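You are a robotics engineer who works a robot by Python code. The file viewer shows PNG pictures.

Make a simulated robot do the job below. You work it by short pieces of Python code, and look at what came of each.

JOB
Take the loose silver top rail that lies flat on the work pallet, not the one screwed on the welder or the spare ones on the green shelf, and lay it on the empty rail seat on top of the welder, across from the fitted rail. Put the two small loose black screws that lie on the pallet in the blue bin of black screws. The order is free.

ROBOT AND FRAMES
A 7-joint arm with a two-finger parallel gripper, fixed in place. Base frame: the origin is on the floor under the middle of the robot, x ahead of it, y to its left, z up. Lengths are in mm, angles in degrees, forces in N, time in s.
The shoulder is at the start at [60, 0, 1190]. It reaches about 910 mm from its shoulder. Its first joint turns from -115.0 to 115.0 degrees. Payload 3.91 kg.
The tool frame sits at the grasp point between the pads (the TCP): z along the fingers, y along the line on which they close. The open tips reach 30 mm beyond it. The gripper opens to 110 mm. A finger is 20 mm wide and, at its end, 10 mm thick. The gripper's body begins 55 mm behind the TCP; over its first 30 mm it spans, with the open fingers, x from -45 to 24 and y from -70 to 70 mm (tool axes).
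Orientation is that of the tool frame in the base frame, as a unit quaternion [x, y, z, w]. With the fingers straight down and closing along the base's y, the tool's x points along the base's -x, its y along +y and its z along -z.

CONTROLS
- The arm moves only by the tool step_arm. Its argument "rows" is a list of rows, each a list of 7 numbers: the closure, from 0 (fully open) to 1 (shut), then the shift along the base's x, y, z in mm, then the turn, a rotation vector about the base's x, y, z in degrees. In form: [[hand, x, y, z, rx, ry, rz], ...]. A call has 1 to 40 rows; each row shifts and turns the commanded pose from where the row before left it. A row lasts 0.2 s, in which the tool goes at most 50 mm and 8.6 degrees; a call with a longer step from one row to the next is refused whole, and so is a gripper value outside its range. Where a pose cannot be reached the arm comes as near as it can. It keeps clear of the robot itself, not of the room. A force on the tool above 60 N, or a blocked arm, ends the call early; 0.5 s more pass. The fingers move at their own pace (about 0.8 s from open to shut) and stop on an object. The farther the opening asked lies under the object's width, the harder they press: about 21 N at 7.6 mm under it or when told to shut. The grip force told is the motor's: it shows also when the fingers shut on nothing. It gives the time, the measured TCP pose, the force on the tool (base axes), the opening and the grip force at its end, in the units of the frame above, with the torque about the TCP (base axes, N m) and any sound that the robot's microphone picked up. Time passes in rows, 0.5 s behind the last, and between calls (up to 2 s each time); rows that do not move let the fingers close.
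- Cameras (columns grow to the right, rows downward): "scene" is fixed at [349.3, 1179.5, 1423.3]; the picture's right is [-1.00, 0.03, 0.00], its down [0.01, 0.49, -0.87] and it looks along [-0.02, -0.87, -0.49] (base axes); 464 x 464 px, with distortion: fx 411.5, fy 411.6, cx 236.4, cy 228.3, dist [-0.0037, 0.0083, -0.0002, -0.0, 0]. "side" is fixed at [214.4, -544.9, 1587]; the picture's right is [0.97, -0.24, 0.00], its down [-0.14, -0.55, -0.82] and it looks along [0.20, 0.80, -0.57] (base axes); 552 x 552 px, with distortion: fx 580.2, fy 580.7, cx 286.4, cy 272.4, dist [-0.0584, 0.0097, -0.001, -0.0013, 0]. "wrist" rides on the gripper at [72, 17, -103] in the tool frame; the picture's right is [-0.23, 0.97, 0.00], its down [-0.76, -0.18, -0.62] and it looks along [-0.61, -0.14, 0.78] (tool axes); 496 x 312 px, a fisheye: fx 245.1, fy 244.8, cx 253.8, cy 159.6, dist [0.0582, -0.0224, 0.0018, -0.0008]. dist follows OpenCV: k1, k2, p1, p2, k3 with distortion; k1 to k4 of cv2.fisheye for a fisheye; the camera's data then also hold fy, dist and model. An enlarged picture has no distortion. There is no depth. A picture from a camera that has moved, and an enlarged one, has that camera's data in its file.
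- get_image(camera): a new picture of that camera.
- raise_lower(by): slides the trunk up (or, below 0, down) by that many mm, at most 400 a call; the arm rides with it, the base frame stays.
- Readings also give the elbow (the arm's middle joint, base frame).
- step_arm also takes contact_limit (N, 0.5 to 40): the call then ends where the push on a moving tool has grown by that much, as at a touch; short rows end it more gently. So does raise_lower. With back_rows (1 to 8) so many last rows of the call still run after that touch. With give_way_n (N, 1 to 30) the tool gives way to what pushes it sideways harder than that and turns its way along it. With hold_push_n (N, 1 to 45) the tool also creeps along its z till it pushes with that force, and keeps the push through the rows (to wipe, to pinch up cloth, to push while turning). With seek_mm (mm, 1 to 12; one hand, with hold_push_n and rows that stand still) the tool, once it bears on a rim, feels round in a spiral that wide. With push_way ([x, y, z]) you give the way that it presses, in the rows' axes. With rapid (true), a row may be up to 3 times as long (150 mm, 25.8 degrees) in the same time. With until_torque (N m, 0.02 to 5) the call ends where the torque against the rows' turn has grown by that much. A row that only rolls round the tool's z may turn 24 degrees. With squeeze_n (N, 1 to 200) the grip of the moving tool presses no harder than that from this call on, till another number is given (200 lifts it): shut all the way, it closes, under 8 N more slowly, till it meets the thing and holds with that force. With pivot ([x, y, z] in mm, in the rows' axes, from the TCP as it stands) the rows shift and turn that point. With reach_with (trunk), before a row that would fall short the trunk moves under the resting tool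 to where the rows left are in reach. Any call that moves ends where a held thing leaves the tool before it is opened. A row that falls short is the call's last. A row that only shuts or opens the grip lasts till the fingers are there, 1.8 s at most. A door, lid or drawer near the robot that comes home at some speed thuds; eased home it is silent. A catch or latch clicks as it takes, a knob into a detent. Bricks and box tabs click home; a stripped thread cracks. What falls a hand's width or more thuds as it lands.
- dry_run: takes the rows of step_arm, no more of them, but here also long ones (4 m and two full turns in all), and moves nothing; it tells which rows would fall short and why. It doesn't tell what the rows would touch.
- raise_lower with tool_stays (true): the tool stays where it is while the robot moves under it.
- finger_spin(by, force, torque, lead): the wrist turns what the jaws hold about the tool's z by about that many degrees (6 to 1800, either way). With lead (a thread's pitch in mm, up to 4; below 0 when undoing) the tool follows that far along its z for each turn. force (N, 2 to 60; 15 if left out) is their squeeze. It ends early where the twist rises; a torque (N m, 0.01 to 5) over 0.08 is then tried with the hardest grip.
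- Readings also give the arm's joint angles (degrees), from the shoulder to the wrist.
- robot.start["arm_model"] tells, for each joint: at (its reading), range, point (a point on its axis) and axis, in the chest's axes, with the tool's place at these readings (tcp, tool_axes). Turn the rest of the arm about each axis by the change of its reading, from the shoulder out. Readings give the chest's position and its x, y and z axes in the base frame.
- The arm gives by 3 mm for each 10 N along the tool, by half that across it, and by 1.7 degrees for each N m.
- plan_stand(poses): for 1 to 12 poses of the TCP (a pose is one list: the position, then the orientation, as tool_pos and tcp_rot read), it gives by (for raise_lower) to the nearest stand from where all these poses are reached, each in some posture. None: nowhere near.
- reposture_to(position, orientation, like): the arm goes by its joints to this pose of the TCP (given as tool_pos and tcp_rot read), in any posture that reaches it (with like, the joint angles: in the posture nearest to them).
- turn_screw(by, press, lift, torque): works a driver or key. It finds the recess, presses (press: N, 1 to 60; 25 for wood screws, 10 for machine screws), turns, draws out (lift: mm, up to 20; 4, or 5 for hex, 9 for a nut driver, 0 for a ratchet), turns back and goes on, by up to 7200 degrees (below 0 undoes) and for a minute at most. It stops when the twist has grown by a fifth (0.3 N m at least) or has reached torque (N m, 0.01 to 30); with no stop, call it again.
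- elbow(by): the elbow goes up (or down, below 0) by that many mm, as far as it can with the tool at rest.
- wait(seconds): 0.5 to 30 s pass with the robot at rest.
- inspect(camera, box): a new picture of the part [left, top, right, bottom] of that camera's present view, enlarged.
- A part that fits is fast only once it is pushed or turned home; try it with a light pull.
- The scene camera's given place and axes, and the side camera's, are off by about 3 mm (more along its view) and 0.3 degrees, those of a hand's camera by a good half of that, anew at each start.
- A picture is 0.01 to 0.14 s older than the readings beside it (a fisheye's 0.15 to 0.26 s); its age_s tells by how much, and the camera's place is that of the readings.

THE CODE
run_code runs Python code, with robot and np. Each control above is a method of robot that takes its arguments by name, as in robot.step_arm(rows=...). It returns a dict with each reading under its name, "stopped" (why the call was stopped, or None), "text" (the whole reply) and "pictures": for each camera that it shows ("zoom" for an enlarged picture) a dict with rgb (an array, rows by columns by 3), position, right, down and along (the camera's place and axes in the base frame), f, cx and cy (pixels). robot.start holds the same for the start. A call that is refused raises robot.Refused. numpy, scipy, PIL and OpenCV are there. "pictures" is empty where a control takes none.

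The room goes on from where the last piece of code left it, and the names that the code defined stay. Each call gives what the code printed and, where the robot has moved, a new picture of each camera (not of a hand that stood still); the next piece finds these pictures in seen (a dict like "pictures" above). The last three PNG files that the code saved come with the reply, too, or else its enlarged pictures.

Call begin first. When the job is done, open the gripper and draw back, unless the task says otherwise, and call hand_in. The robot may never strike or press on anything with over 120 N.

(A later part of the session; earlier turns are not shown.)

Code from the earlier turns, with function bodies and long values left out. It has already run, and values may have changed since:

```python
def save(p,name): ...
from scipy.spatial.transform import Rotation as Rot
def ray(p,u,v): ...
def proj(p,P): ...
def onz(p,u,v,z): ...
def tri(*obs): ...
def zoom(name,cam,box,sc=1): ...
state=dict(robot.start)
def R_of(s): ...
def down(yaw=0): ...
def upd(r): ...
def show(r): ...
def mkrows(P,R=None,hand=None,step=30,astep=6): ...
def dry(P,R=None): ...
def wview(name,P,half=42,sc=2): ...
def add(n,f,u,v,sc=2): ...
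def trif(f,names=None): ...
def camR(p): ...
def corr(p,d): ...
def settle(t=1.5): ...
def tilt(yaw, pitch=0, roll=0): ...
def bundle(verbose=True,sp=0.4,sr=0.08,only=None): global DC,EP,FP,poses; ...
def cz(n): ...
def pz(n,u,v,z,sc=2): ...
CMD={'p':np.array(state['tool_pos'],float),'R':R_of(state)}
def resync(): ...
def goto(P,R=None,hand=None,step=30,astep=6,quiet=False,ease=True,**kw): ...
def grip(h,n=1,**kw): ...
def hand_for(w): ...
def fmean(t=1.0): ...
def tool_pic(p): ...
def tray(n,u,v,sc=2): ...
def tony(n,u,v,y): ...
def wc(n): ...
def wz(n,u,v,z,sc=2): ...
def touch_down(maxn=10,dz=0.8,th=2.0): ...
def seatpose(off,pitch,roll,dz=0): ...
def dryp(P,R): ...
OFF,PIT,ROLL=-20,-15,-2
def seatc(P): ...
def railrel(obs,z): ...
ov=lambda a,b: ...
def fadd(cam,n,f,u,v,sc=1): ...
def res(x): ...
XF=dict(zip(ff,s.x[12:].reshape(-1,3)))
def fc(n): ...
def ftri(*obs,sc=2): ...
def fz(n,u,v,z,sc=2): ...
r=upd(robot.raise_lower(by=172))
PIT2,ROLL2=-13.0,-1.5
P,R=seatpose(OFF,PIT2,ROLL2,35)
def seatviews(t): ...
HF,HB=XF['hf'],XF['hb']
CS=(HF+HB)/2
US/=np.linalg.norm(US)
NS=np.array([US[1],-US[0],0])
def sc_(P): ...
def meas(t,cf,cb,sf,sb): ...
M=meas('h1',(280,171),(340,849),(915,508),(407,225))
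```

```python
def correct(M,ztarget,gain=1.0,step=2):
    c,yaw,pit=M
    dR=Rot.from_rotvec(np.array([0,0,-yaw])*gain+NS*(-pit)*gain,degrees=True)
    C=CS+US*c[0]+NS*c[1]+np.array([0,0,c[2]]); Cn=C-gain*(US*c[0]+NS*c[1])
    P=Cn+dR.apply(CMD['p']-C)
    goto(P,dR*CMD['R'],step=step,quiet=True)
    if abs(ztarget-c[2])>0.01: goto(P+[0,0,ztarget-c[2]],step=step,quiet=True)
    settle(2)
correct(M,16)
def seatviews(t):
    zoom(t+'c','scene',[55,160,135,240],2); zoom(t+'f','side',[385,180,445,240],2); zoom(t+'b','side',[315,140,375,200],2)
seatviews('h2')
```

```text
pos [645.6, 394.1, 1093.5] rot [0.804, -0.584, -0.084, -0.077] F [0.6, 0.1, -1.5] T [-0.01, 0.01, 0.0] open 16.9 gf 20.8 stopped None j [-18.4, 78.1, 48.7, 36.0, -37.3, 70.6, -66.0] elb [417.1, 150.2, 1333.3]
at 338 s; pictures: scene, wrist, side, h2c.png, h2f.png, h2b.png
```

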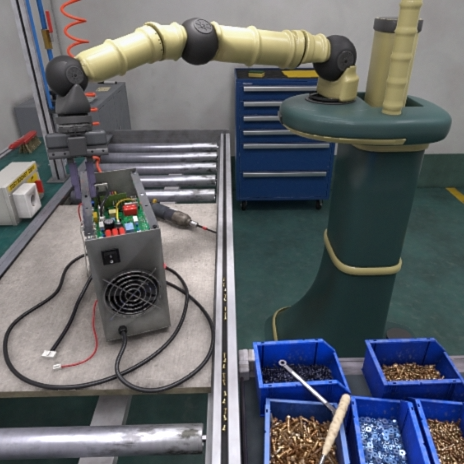

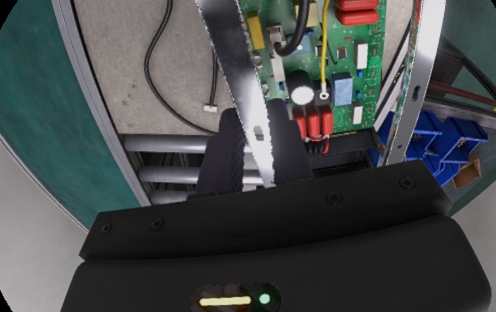

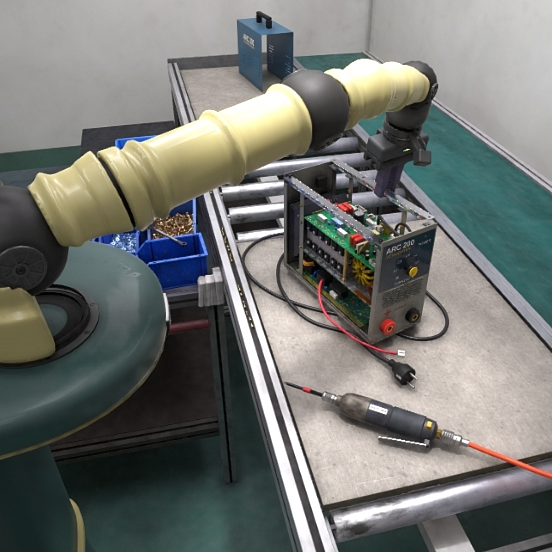

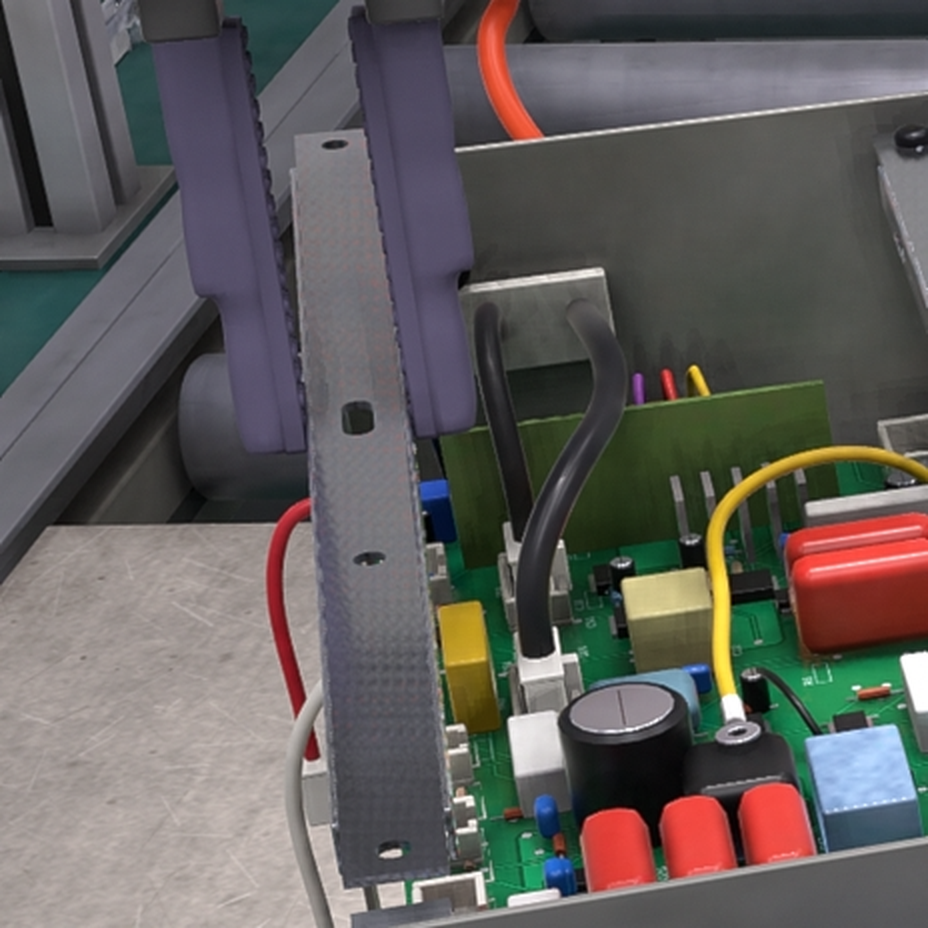

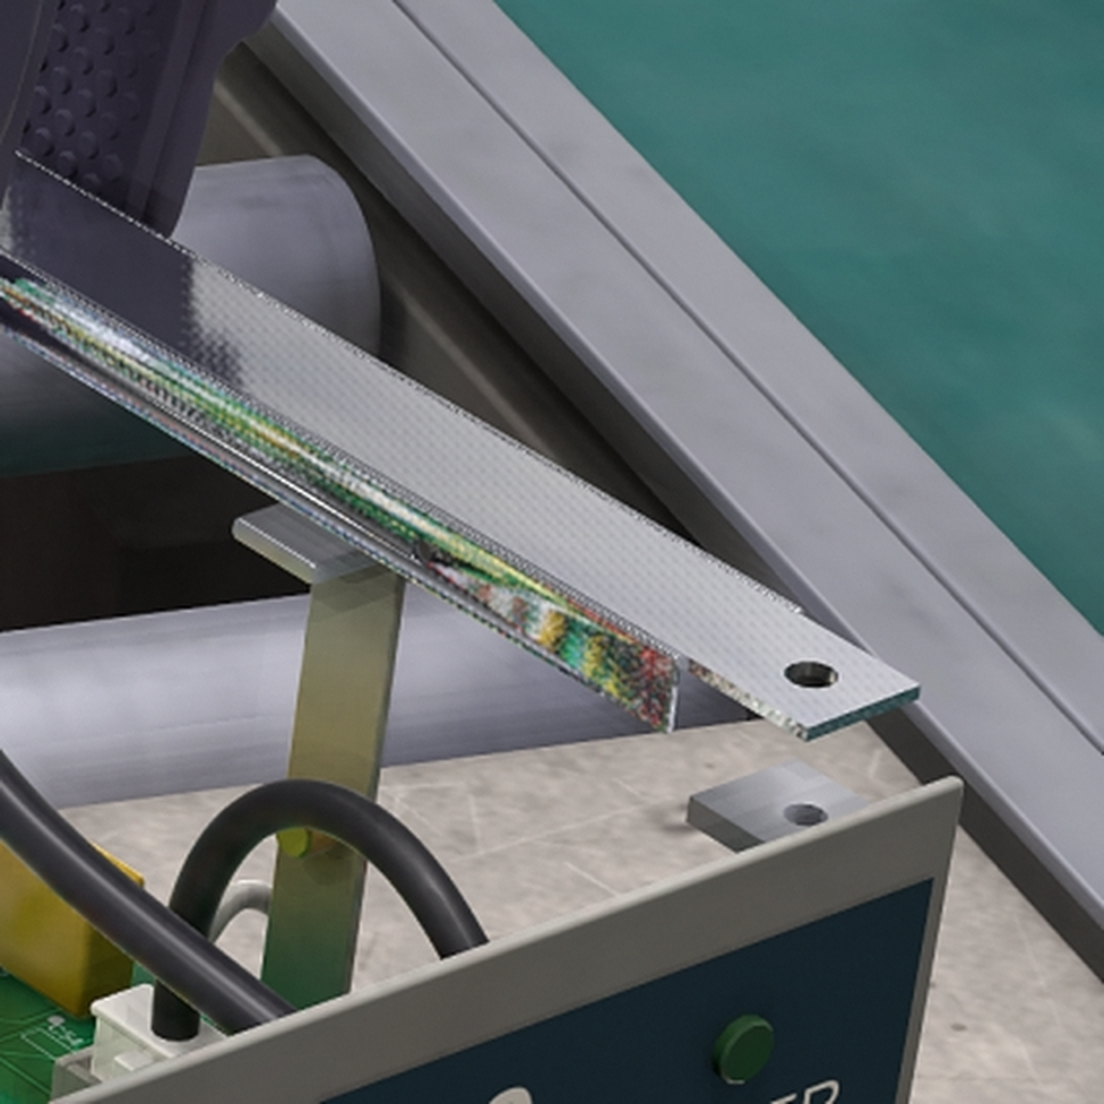

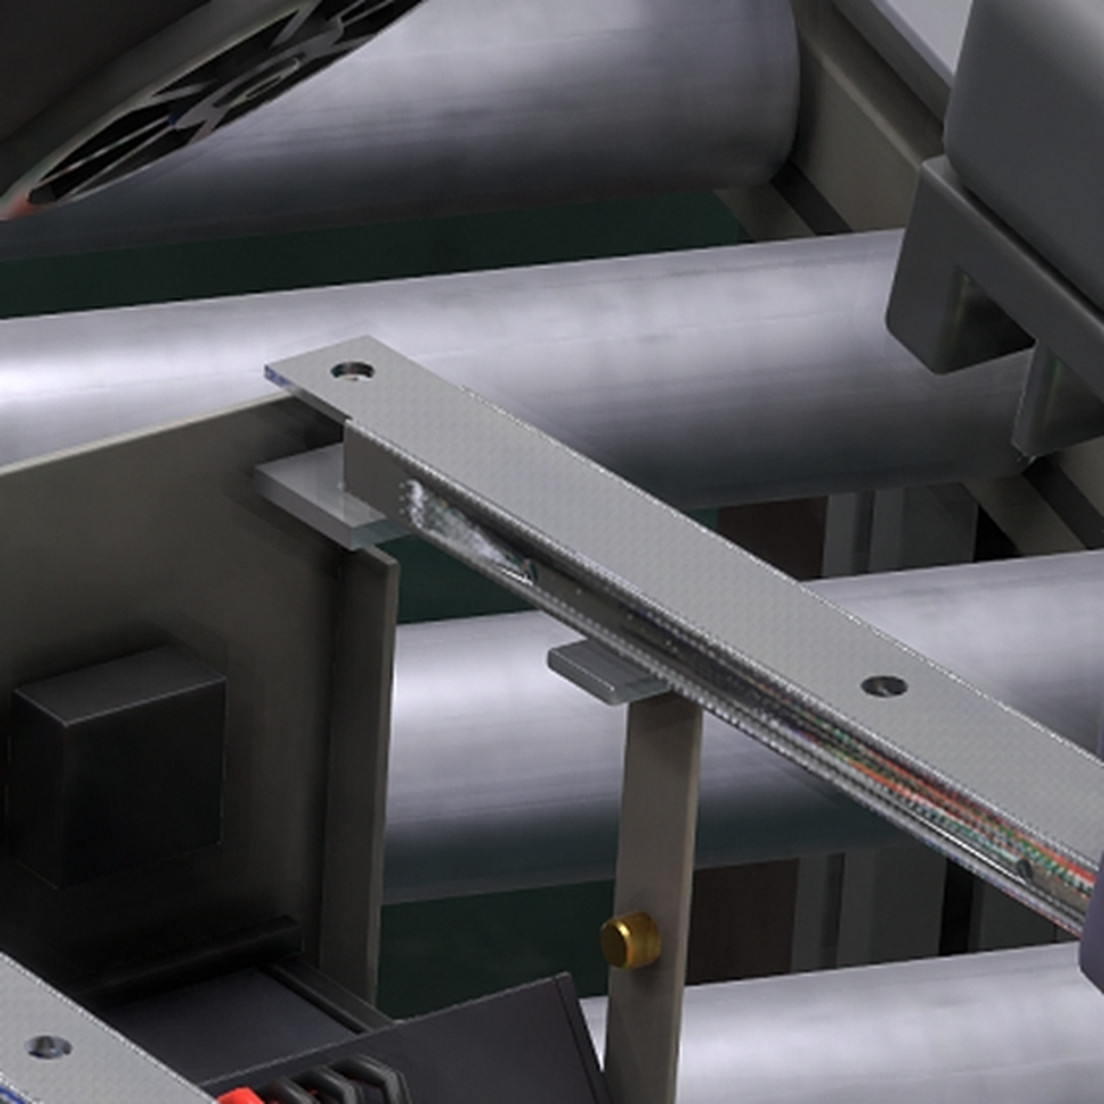

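```python
M=meas('h2',(335,145),(393,850),(812,674),(352,371))
print('mid',sc_(ftri(('h2c',369,559),('h2b',884,686))[0]))
```

```text
front [-146.3    -1.97   16.36] [0.02, 0.02] back [148.03  -0.75  14.41] [0.1, 0.1] len 294.3418046878739
centre [ 0.87 -1.36 15.38] yaw -0.24 pitch(back up) -0.38
mid [46.75 -1.19 15.09]
at 338 s; pictures: none, as the robot has not moved
```

```python
correct(M,13,gain=0.9,step=1)
seatviews('h3')
```

```text
pos [646.7, 395.5, 1090.4] rot [0.804, -0.583, -0.086, -0.082] F [-0.3, -0.4, -2.0] T [-0.05, -0.03, 0.01] open 16.9 gf 21.0 stopped None j [-18.3, 78.4, 48.8, 35.8, -37.1, 70.2, -66.4] elb [416.9, 147.3, 1331.3]
at 343 s; pictures: scene, wrist, side, h3c.png, h3f.png, h3b.png
```

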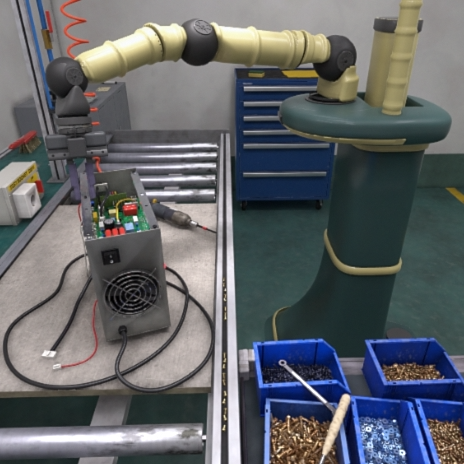

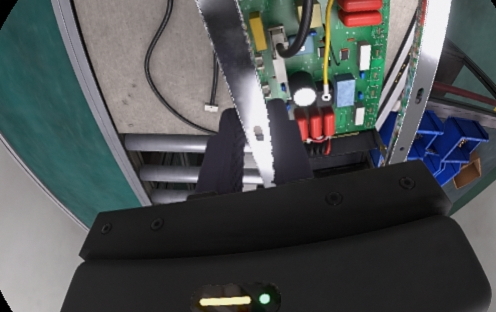

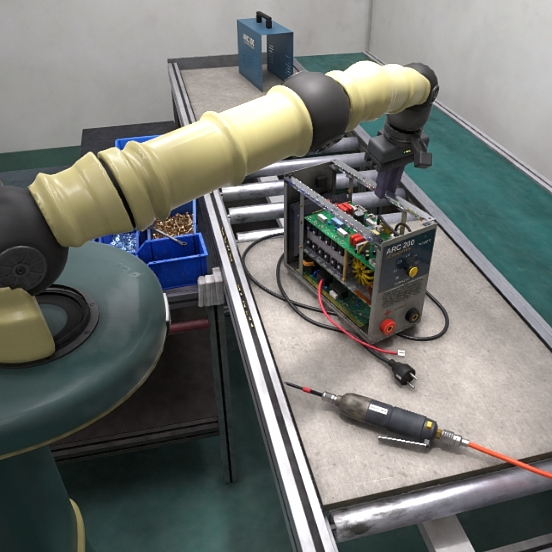

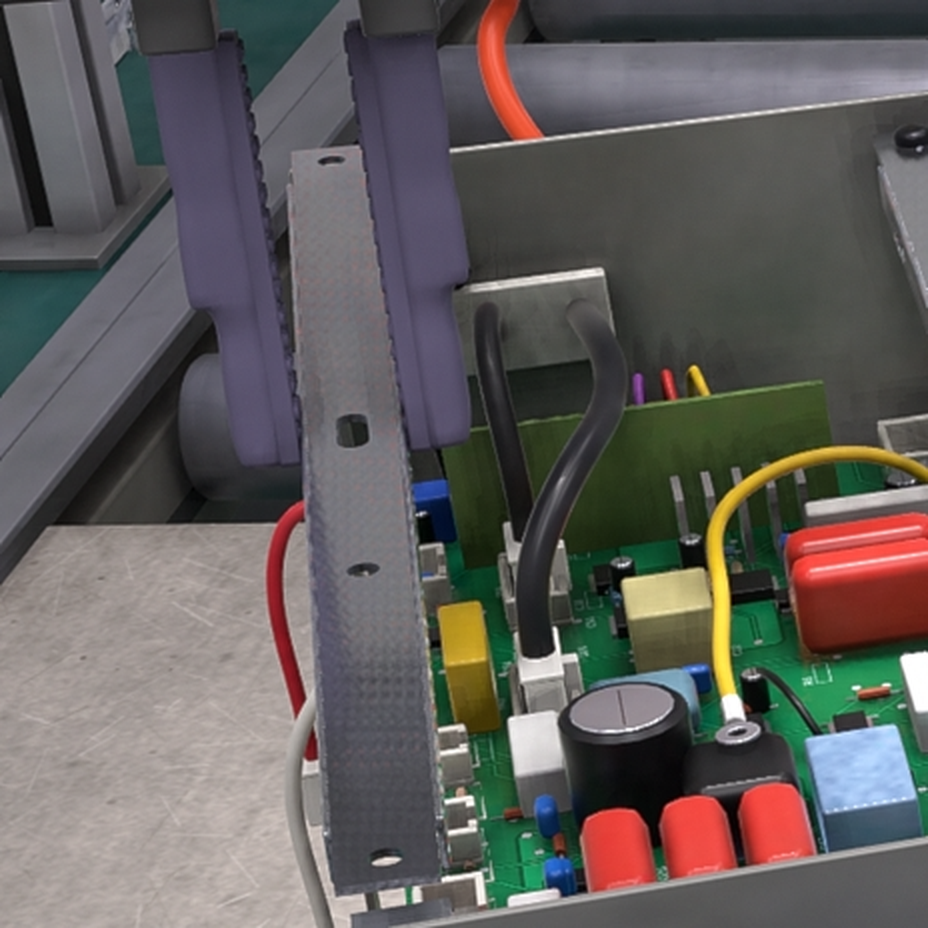

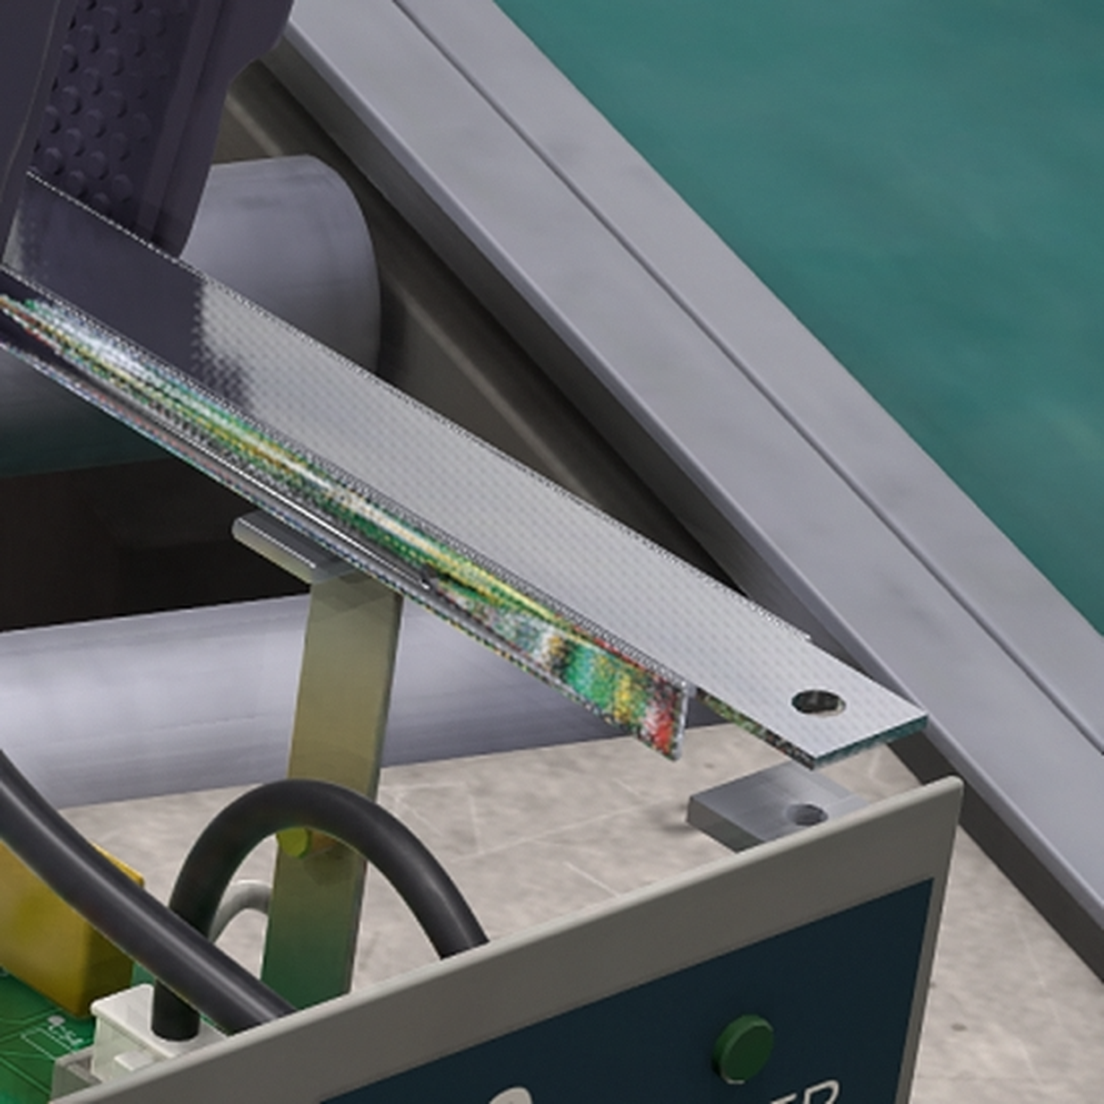

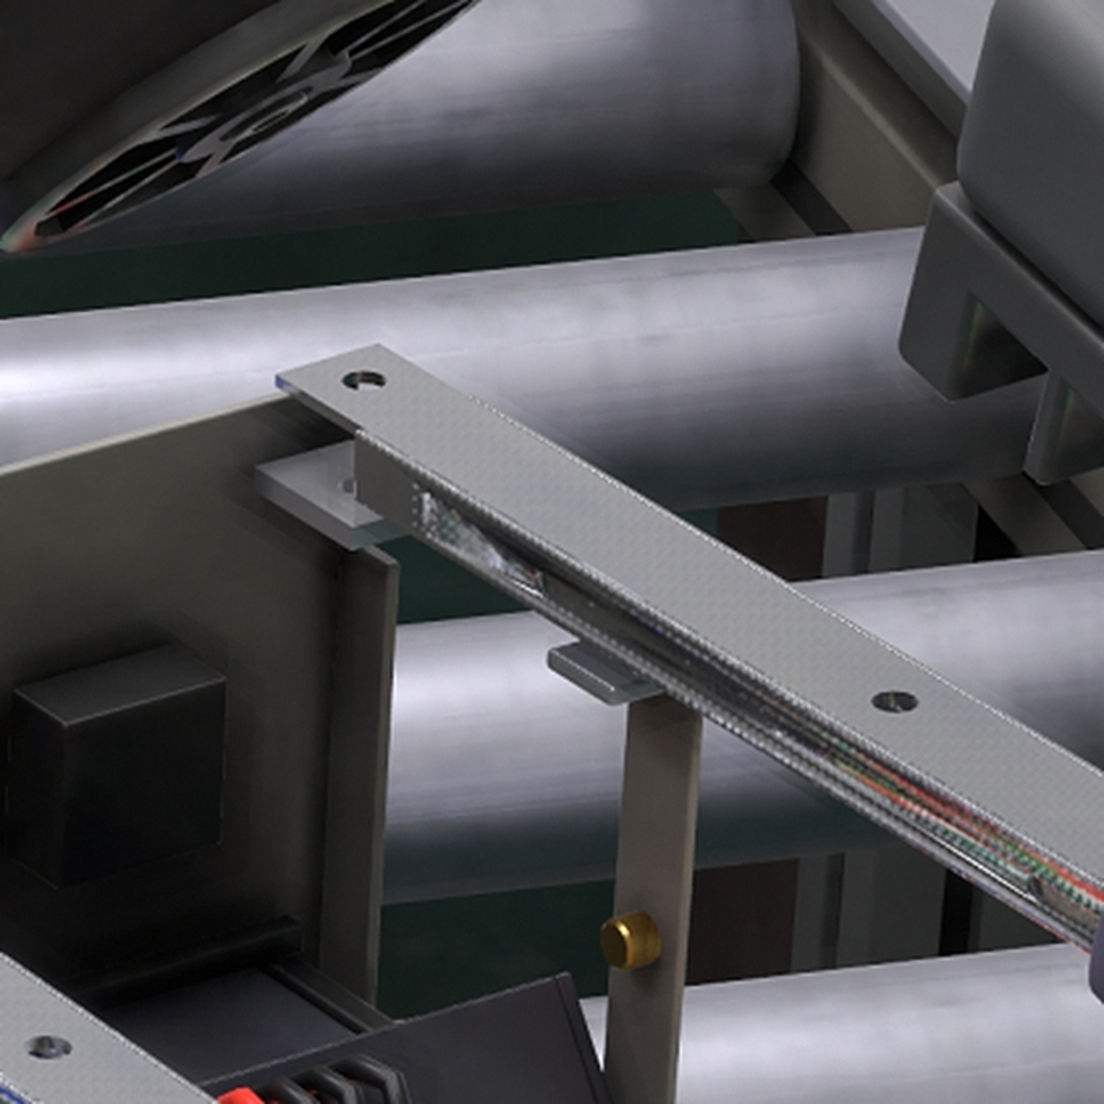

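```python
M=meas('h3',(331,160),(386,857),(818,702),(364,380))
print('mid',sc_(ftri(('h3c',362,570),('h3b',894,701))[0]))
print('flange bottom/top back', sc_(fz('h3b',357,431,CS[2]+M[0][2])), [sc_(fz('h3b',357,497,CS[2]+M[0][2]-h)) for h in (8,9,10)])
```

```text
front [-146.68   -0.75   13.09] [0.15, 0.15] back [147.39   0.52  13.15] [0.19, 0.19] len 294.07294028004065
centre [ 0.35 -0.11 13.12] yaw -0.25 pitch(back up) 0.01
mid [46.41  0.21 13.08]
flange bottom/top back [136.33  -8.35  13.12] [array([135.48,  -8.47,   5.12]), array([137.22,  -7.14,   4.12]), array([138.97,  -5.81,   3.12])]
at 343 s; pictures: none, as the robot has not moved
```

```python
correct(M,11,gain=0.8,step=1)
def lower(n,dz=1.0,th=2.5):
    f0=np.mean([fmean(1.0)[0] for _ in range(2)],0); print('f0',f0)
    for i in range(n):
        goto(CMD['p']+[0,0,-dz],quiet=True,ease=False)
        f,p=fmean(0.8); print(CMD['p'],p,f-f0,state['wrist_torque'])
        if np.linalg.norm(f-f0)>th: print('contact'); return True
    return False
lower(6)
seatviews('h4')
```

```text
pos [647.7, 394.6, 1088.3] rot [0.807, -0.579, -0.085, -0.081] F [-0.3, 1.1, -0.9] T [0.0, 0.0, 0.0] open 16.9 gf 20.9 stopped None j [-18.8, 79.0, 48.9, 34.3, -37.1, 70.9, -67.4] elb [417.8, 152.1, 1328.1]
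f0 [-0.15 -0.45 -0.75]
[ 645.25  395.34 1088.47] [ 646.7  395.9 1086.3] [0.05 1.15 0.05] [-0.02, -0.01, 0.02]
[ 645.25  395.34 1087.47] [ 645.8  394.6 1087.8] [ 0.45  0.65 -0.15] [-0.02, 0.02, 0.0]
[ 645.25  395.34 1086.47] [ 647.3  395.6 1087.1] [0.45 0.05 0.45] [-0.04, 0.0, -0.02]
[ 645.25  395.34 1085.47] [ 647.6  394.7 1084.6] [-0.25  0.05  0.05] [0.05, 0.01, -0.01]
[ 645.25  395.34 1084.47] [ 646.8  394.  1083.5] [-0.45  0.75  2.65] [0.22, 0.05, 0.02]
contact
at 355 s; pictures: scene, wrist, side, h4c.png, h4f.png, h4b.png
```

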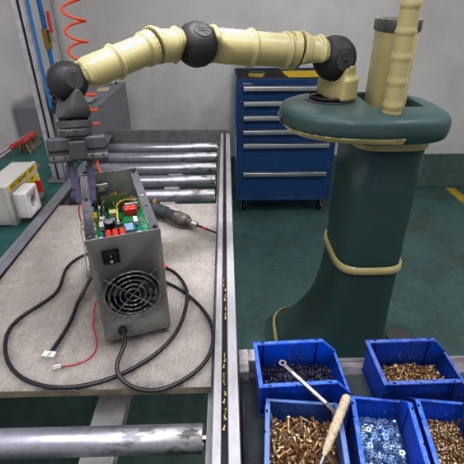

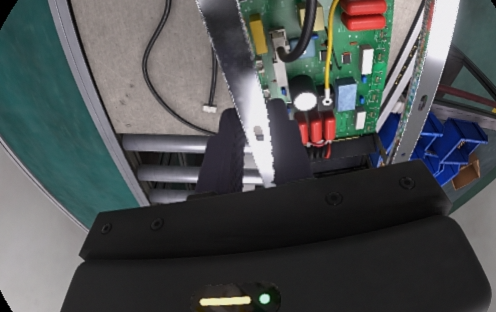

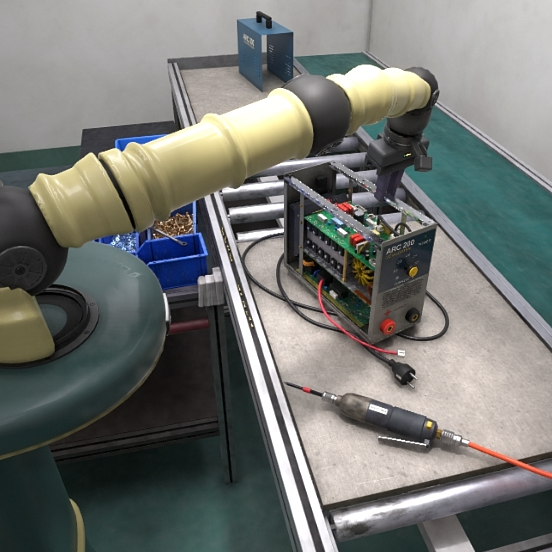

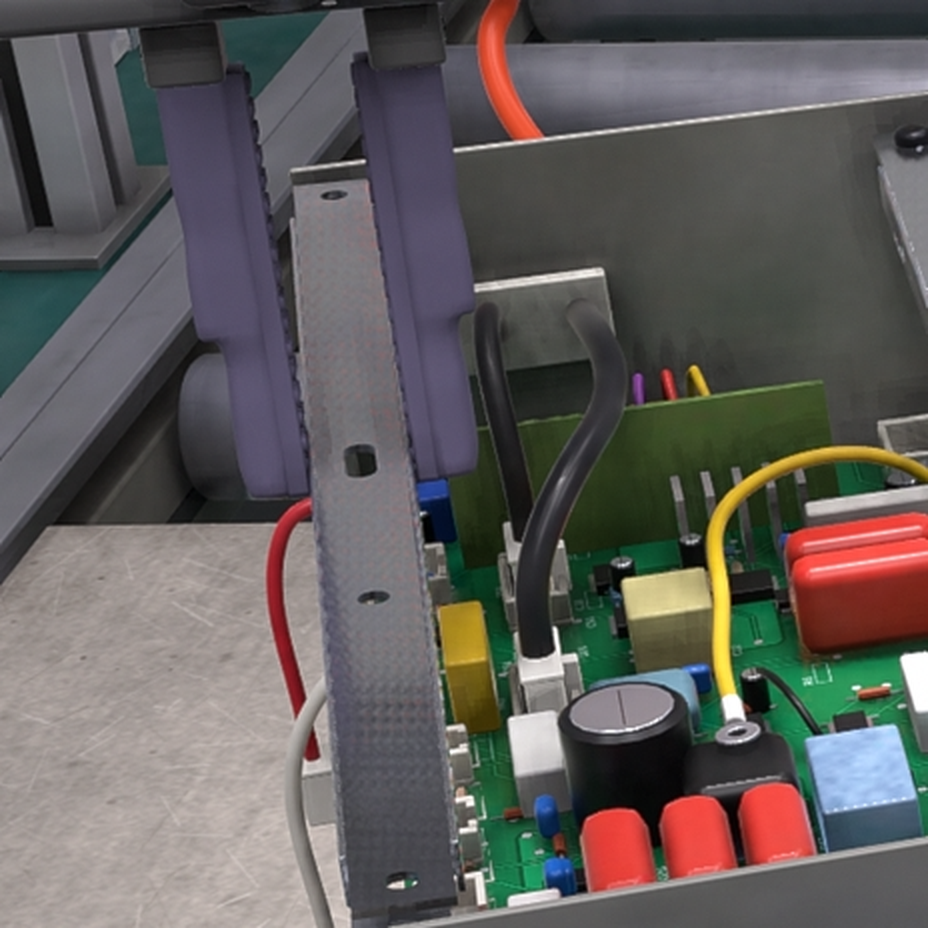

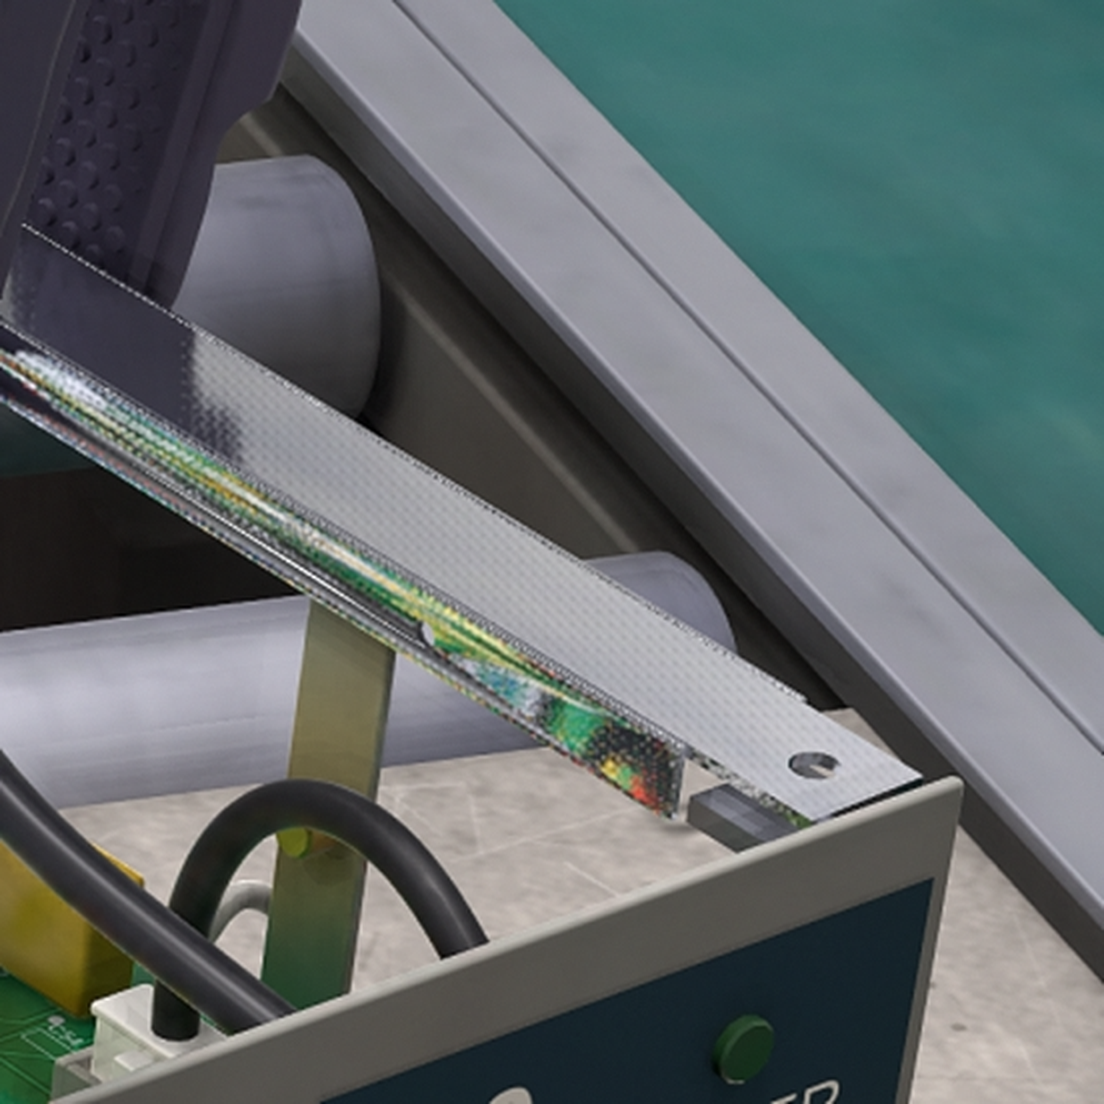

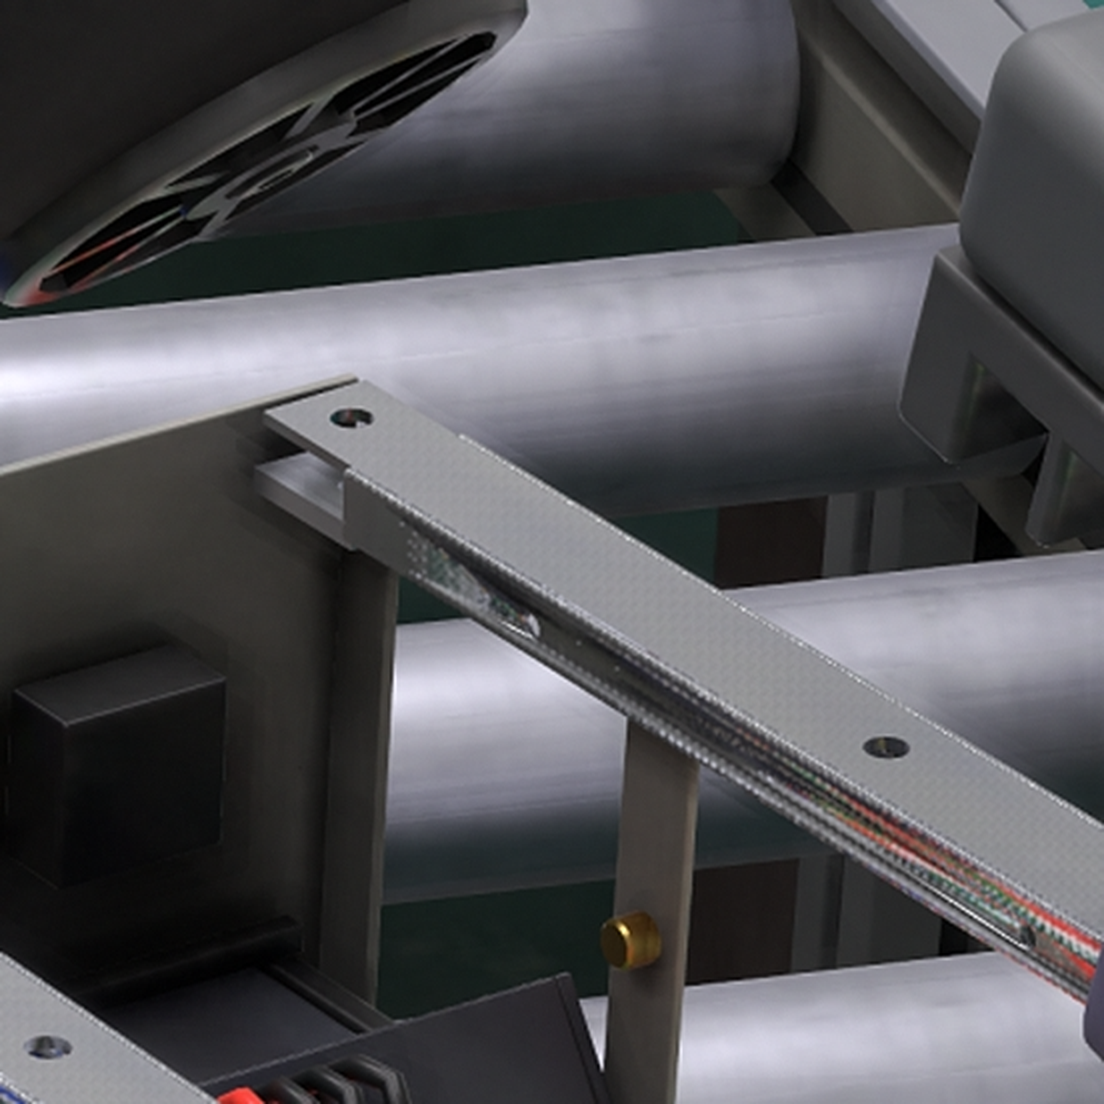

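```python
M=meas('h4',(334,195),(402,881),(814,766),(351,418))
print('mid',sc_(ftri(('h4c',373,597),('h4b',886,747))[0]))
zoom('g3','wrist',[205,80,315,190],2)
```

```text
front [-146.85   -0.      5.63] [0.14, 0.14] back [147.44  -1.03   8.69] [0.16, 0.16] len 294.30945338653873
centre [ 0.29 -0.52  7.16] yaw 0.2 pitch(back up) 0.59
mid [46.14 -0.62  7.76]
at 355 s; pictures: g3.png
```

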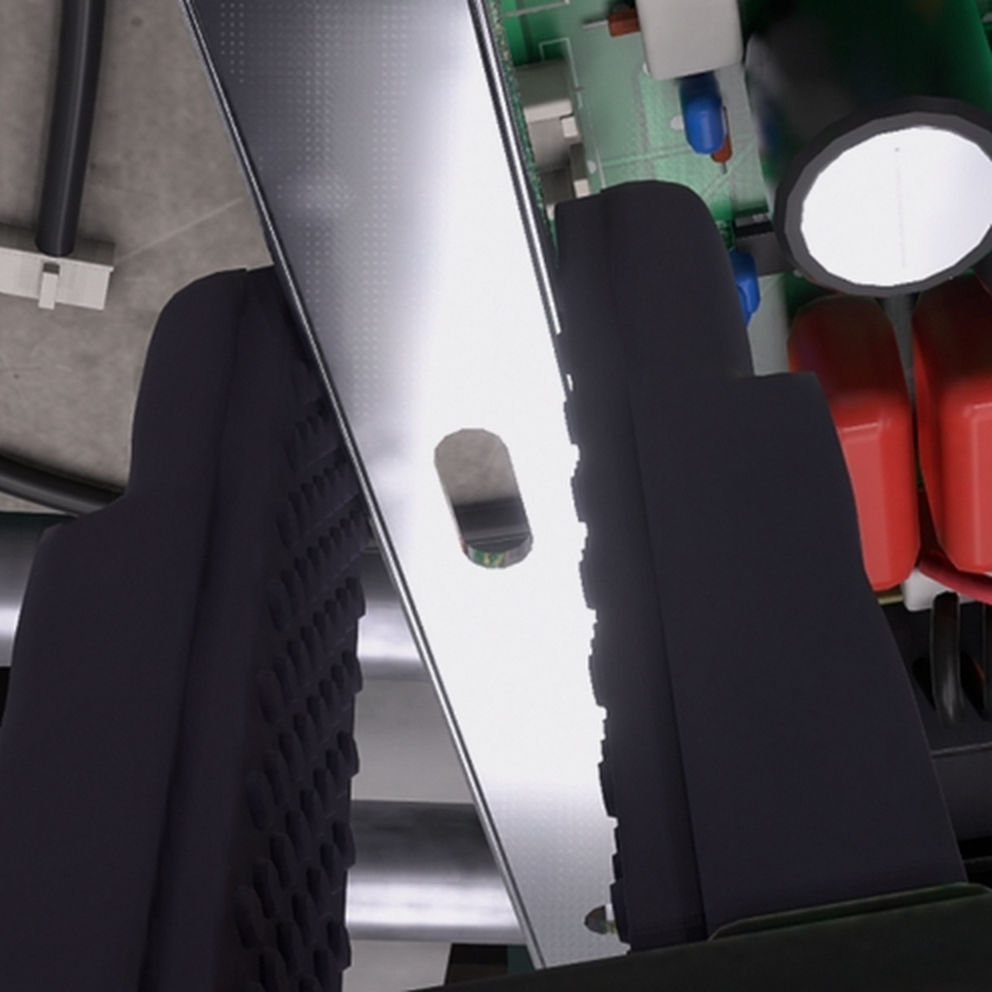

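```python
def nudge(du=0,dn=0,dz=0,dyaw=0,about=0):
    C=CS+US*about; dR=Rot.from_rotvec([0,0,dyaw],degrees=True)
    P=C+dR.apply(CMD['p']-C)+US*du+NS*dn+np.array([0,0,dz])
    goto(P,dR*CMD['R'],quiet=True,ease=False)
    f,p=fmean(1.5); print(CMD['p'],p,f,state['wrist_torque']); return f
for i in range(3):
    f=nudge(du=-0.1,dyaw=-0.1,about=-147)
    if state['wrist_torque'][0]<0.08: break
seatviews('h5')
```

```text
[ 645.48  395.32 1084.47] [ 646.8  393.9 1083.5] [-0.3  1.   1.8] [0.23, 0.11, -0.03]
[ 645.71  395.3  1084.47] [ 648.   394.9 1083.5] [-1.3  0.6  0.8] [0.15, 0.02, 0.02]
[ 645.94  395.27 1084.47] [ 648.1  394.9 1083.5] [-0.6 -0.5  0.2] [0.15, 0.06, 0.04]
at 361 s; pictures: scene, wrist, side, h5c.png, h5f.png, h5b.png
```

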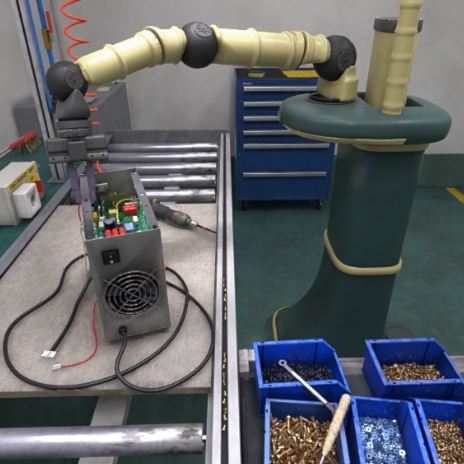

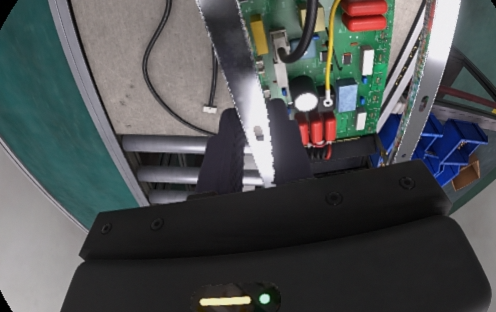

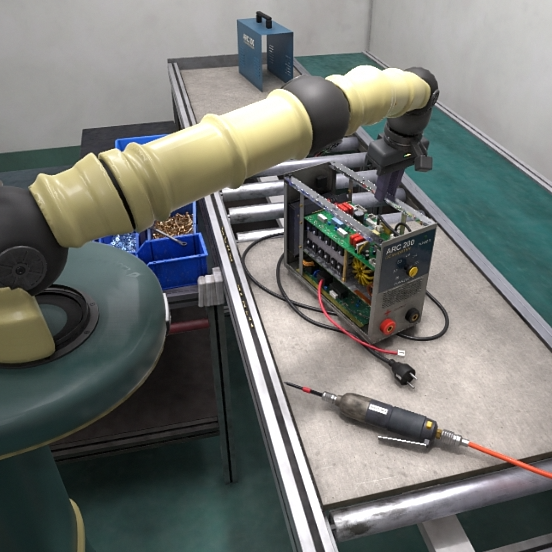

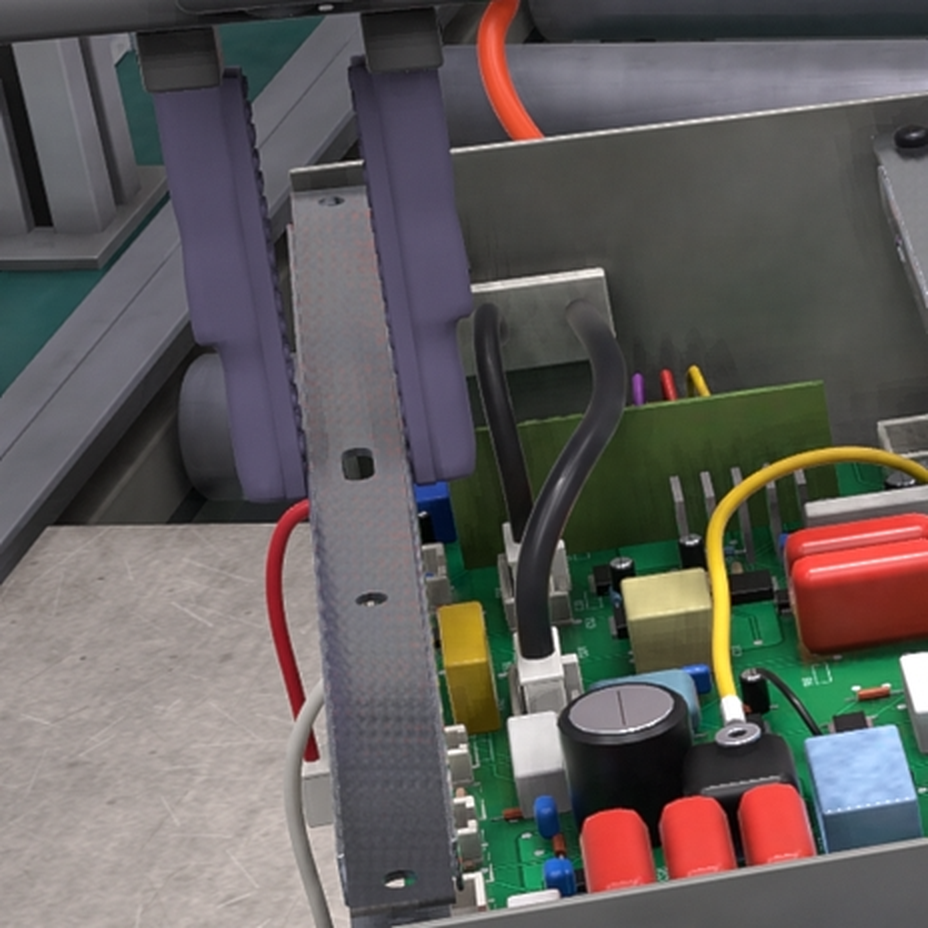

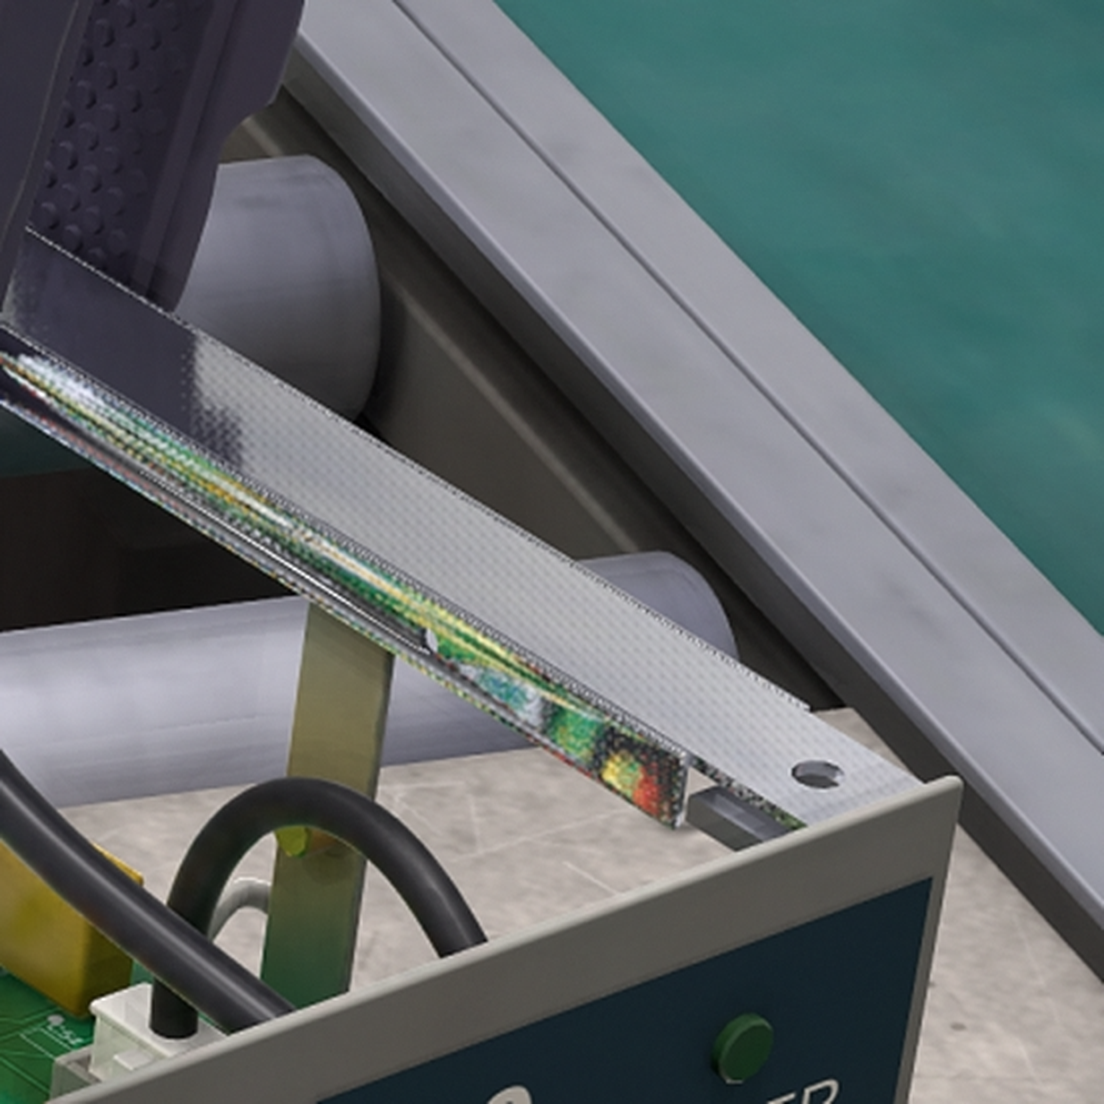

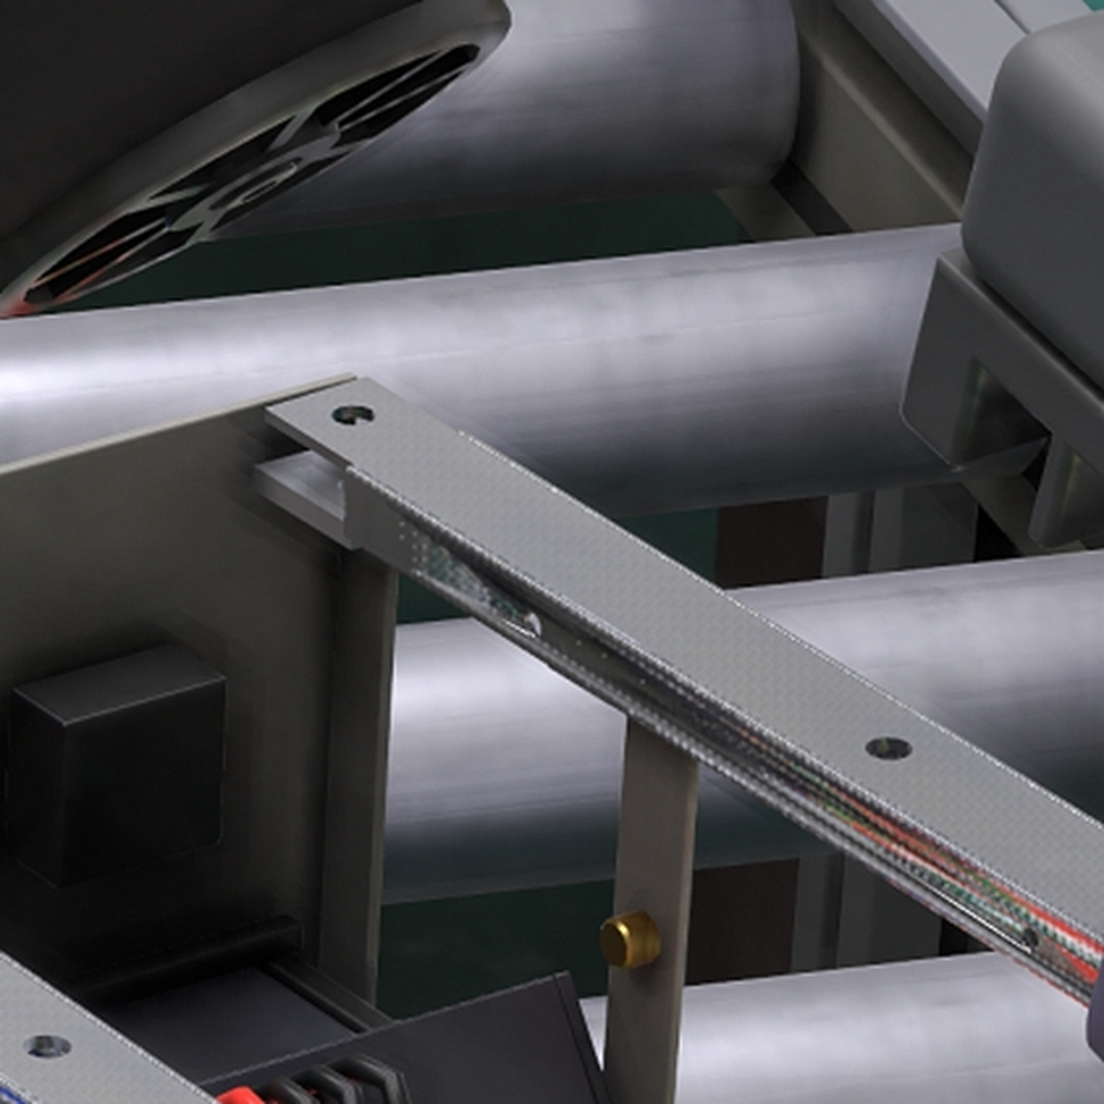

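```python
M=meas('h5',(331,201),(400,879),(818,773),(353,414))
nudge(dz=1.5); nudge(dz=1.5)
seatviews('h6')
```

```text
front [-146.76    0.8     4.51] [0.11, 0.11] back [147.45  -0.79   9.11] [0.19, 0.19] len 294.25964308816145
centre [0.34 0.01 6.81] yaw 0.31 pitch(back up) 0.9
[ 645.94  395.27 1085.97] [ 647.4  394.  1085.3] [-1.7 -0.4 -1.1] [-0.03, 0.0, 0.0]
[ 645.94  395.27 1087.47] [ 648.5  394.2 1086. ] [-1.1 -0.1 -0.7] [0.01, 0.02, -0.06]
at 366 s; pictures: scene, wrist, side, h6c.png, h6f.png, h6b.png
```

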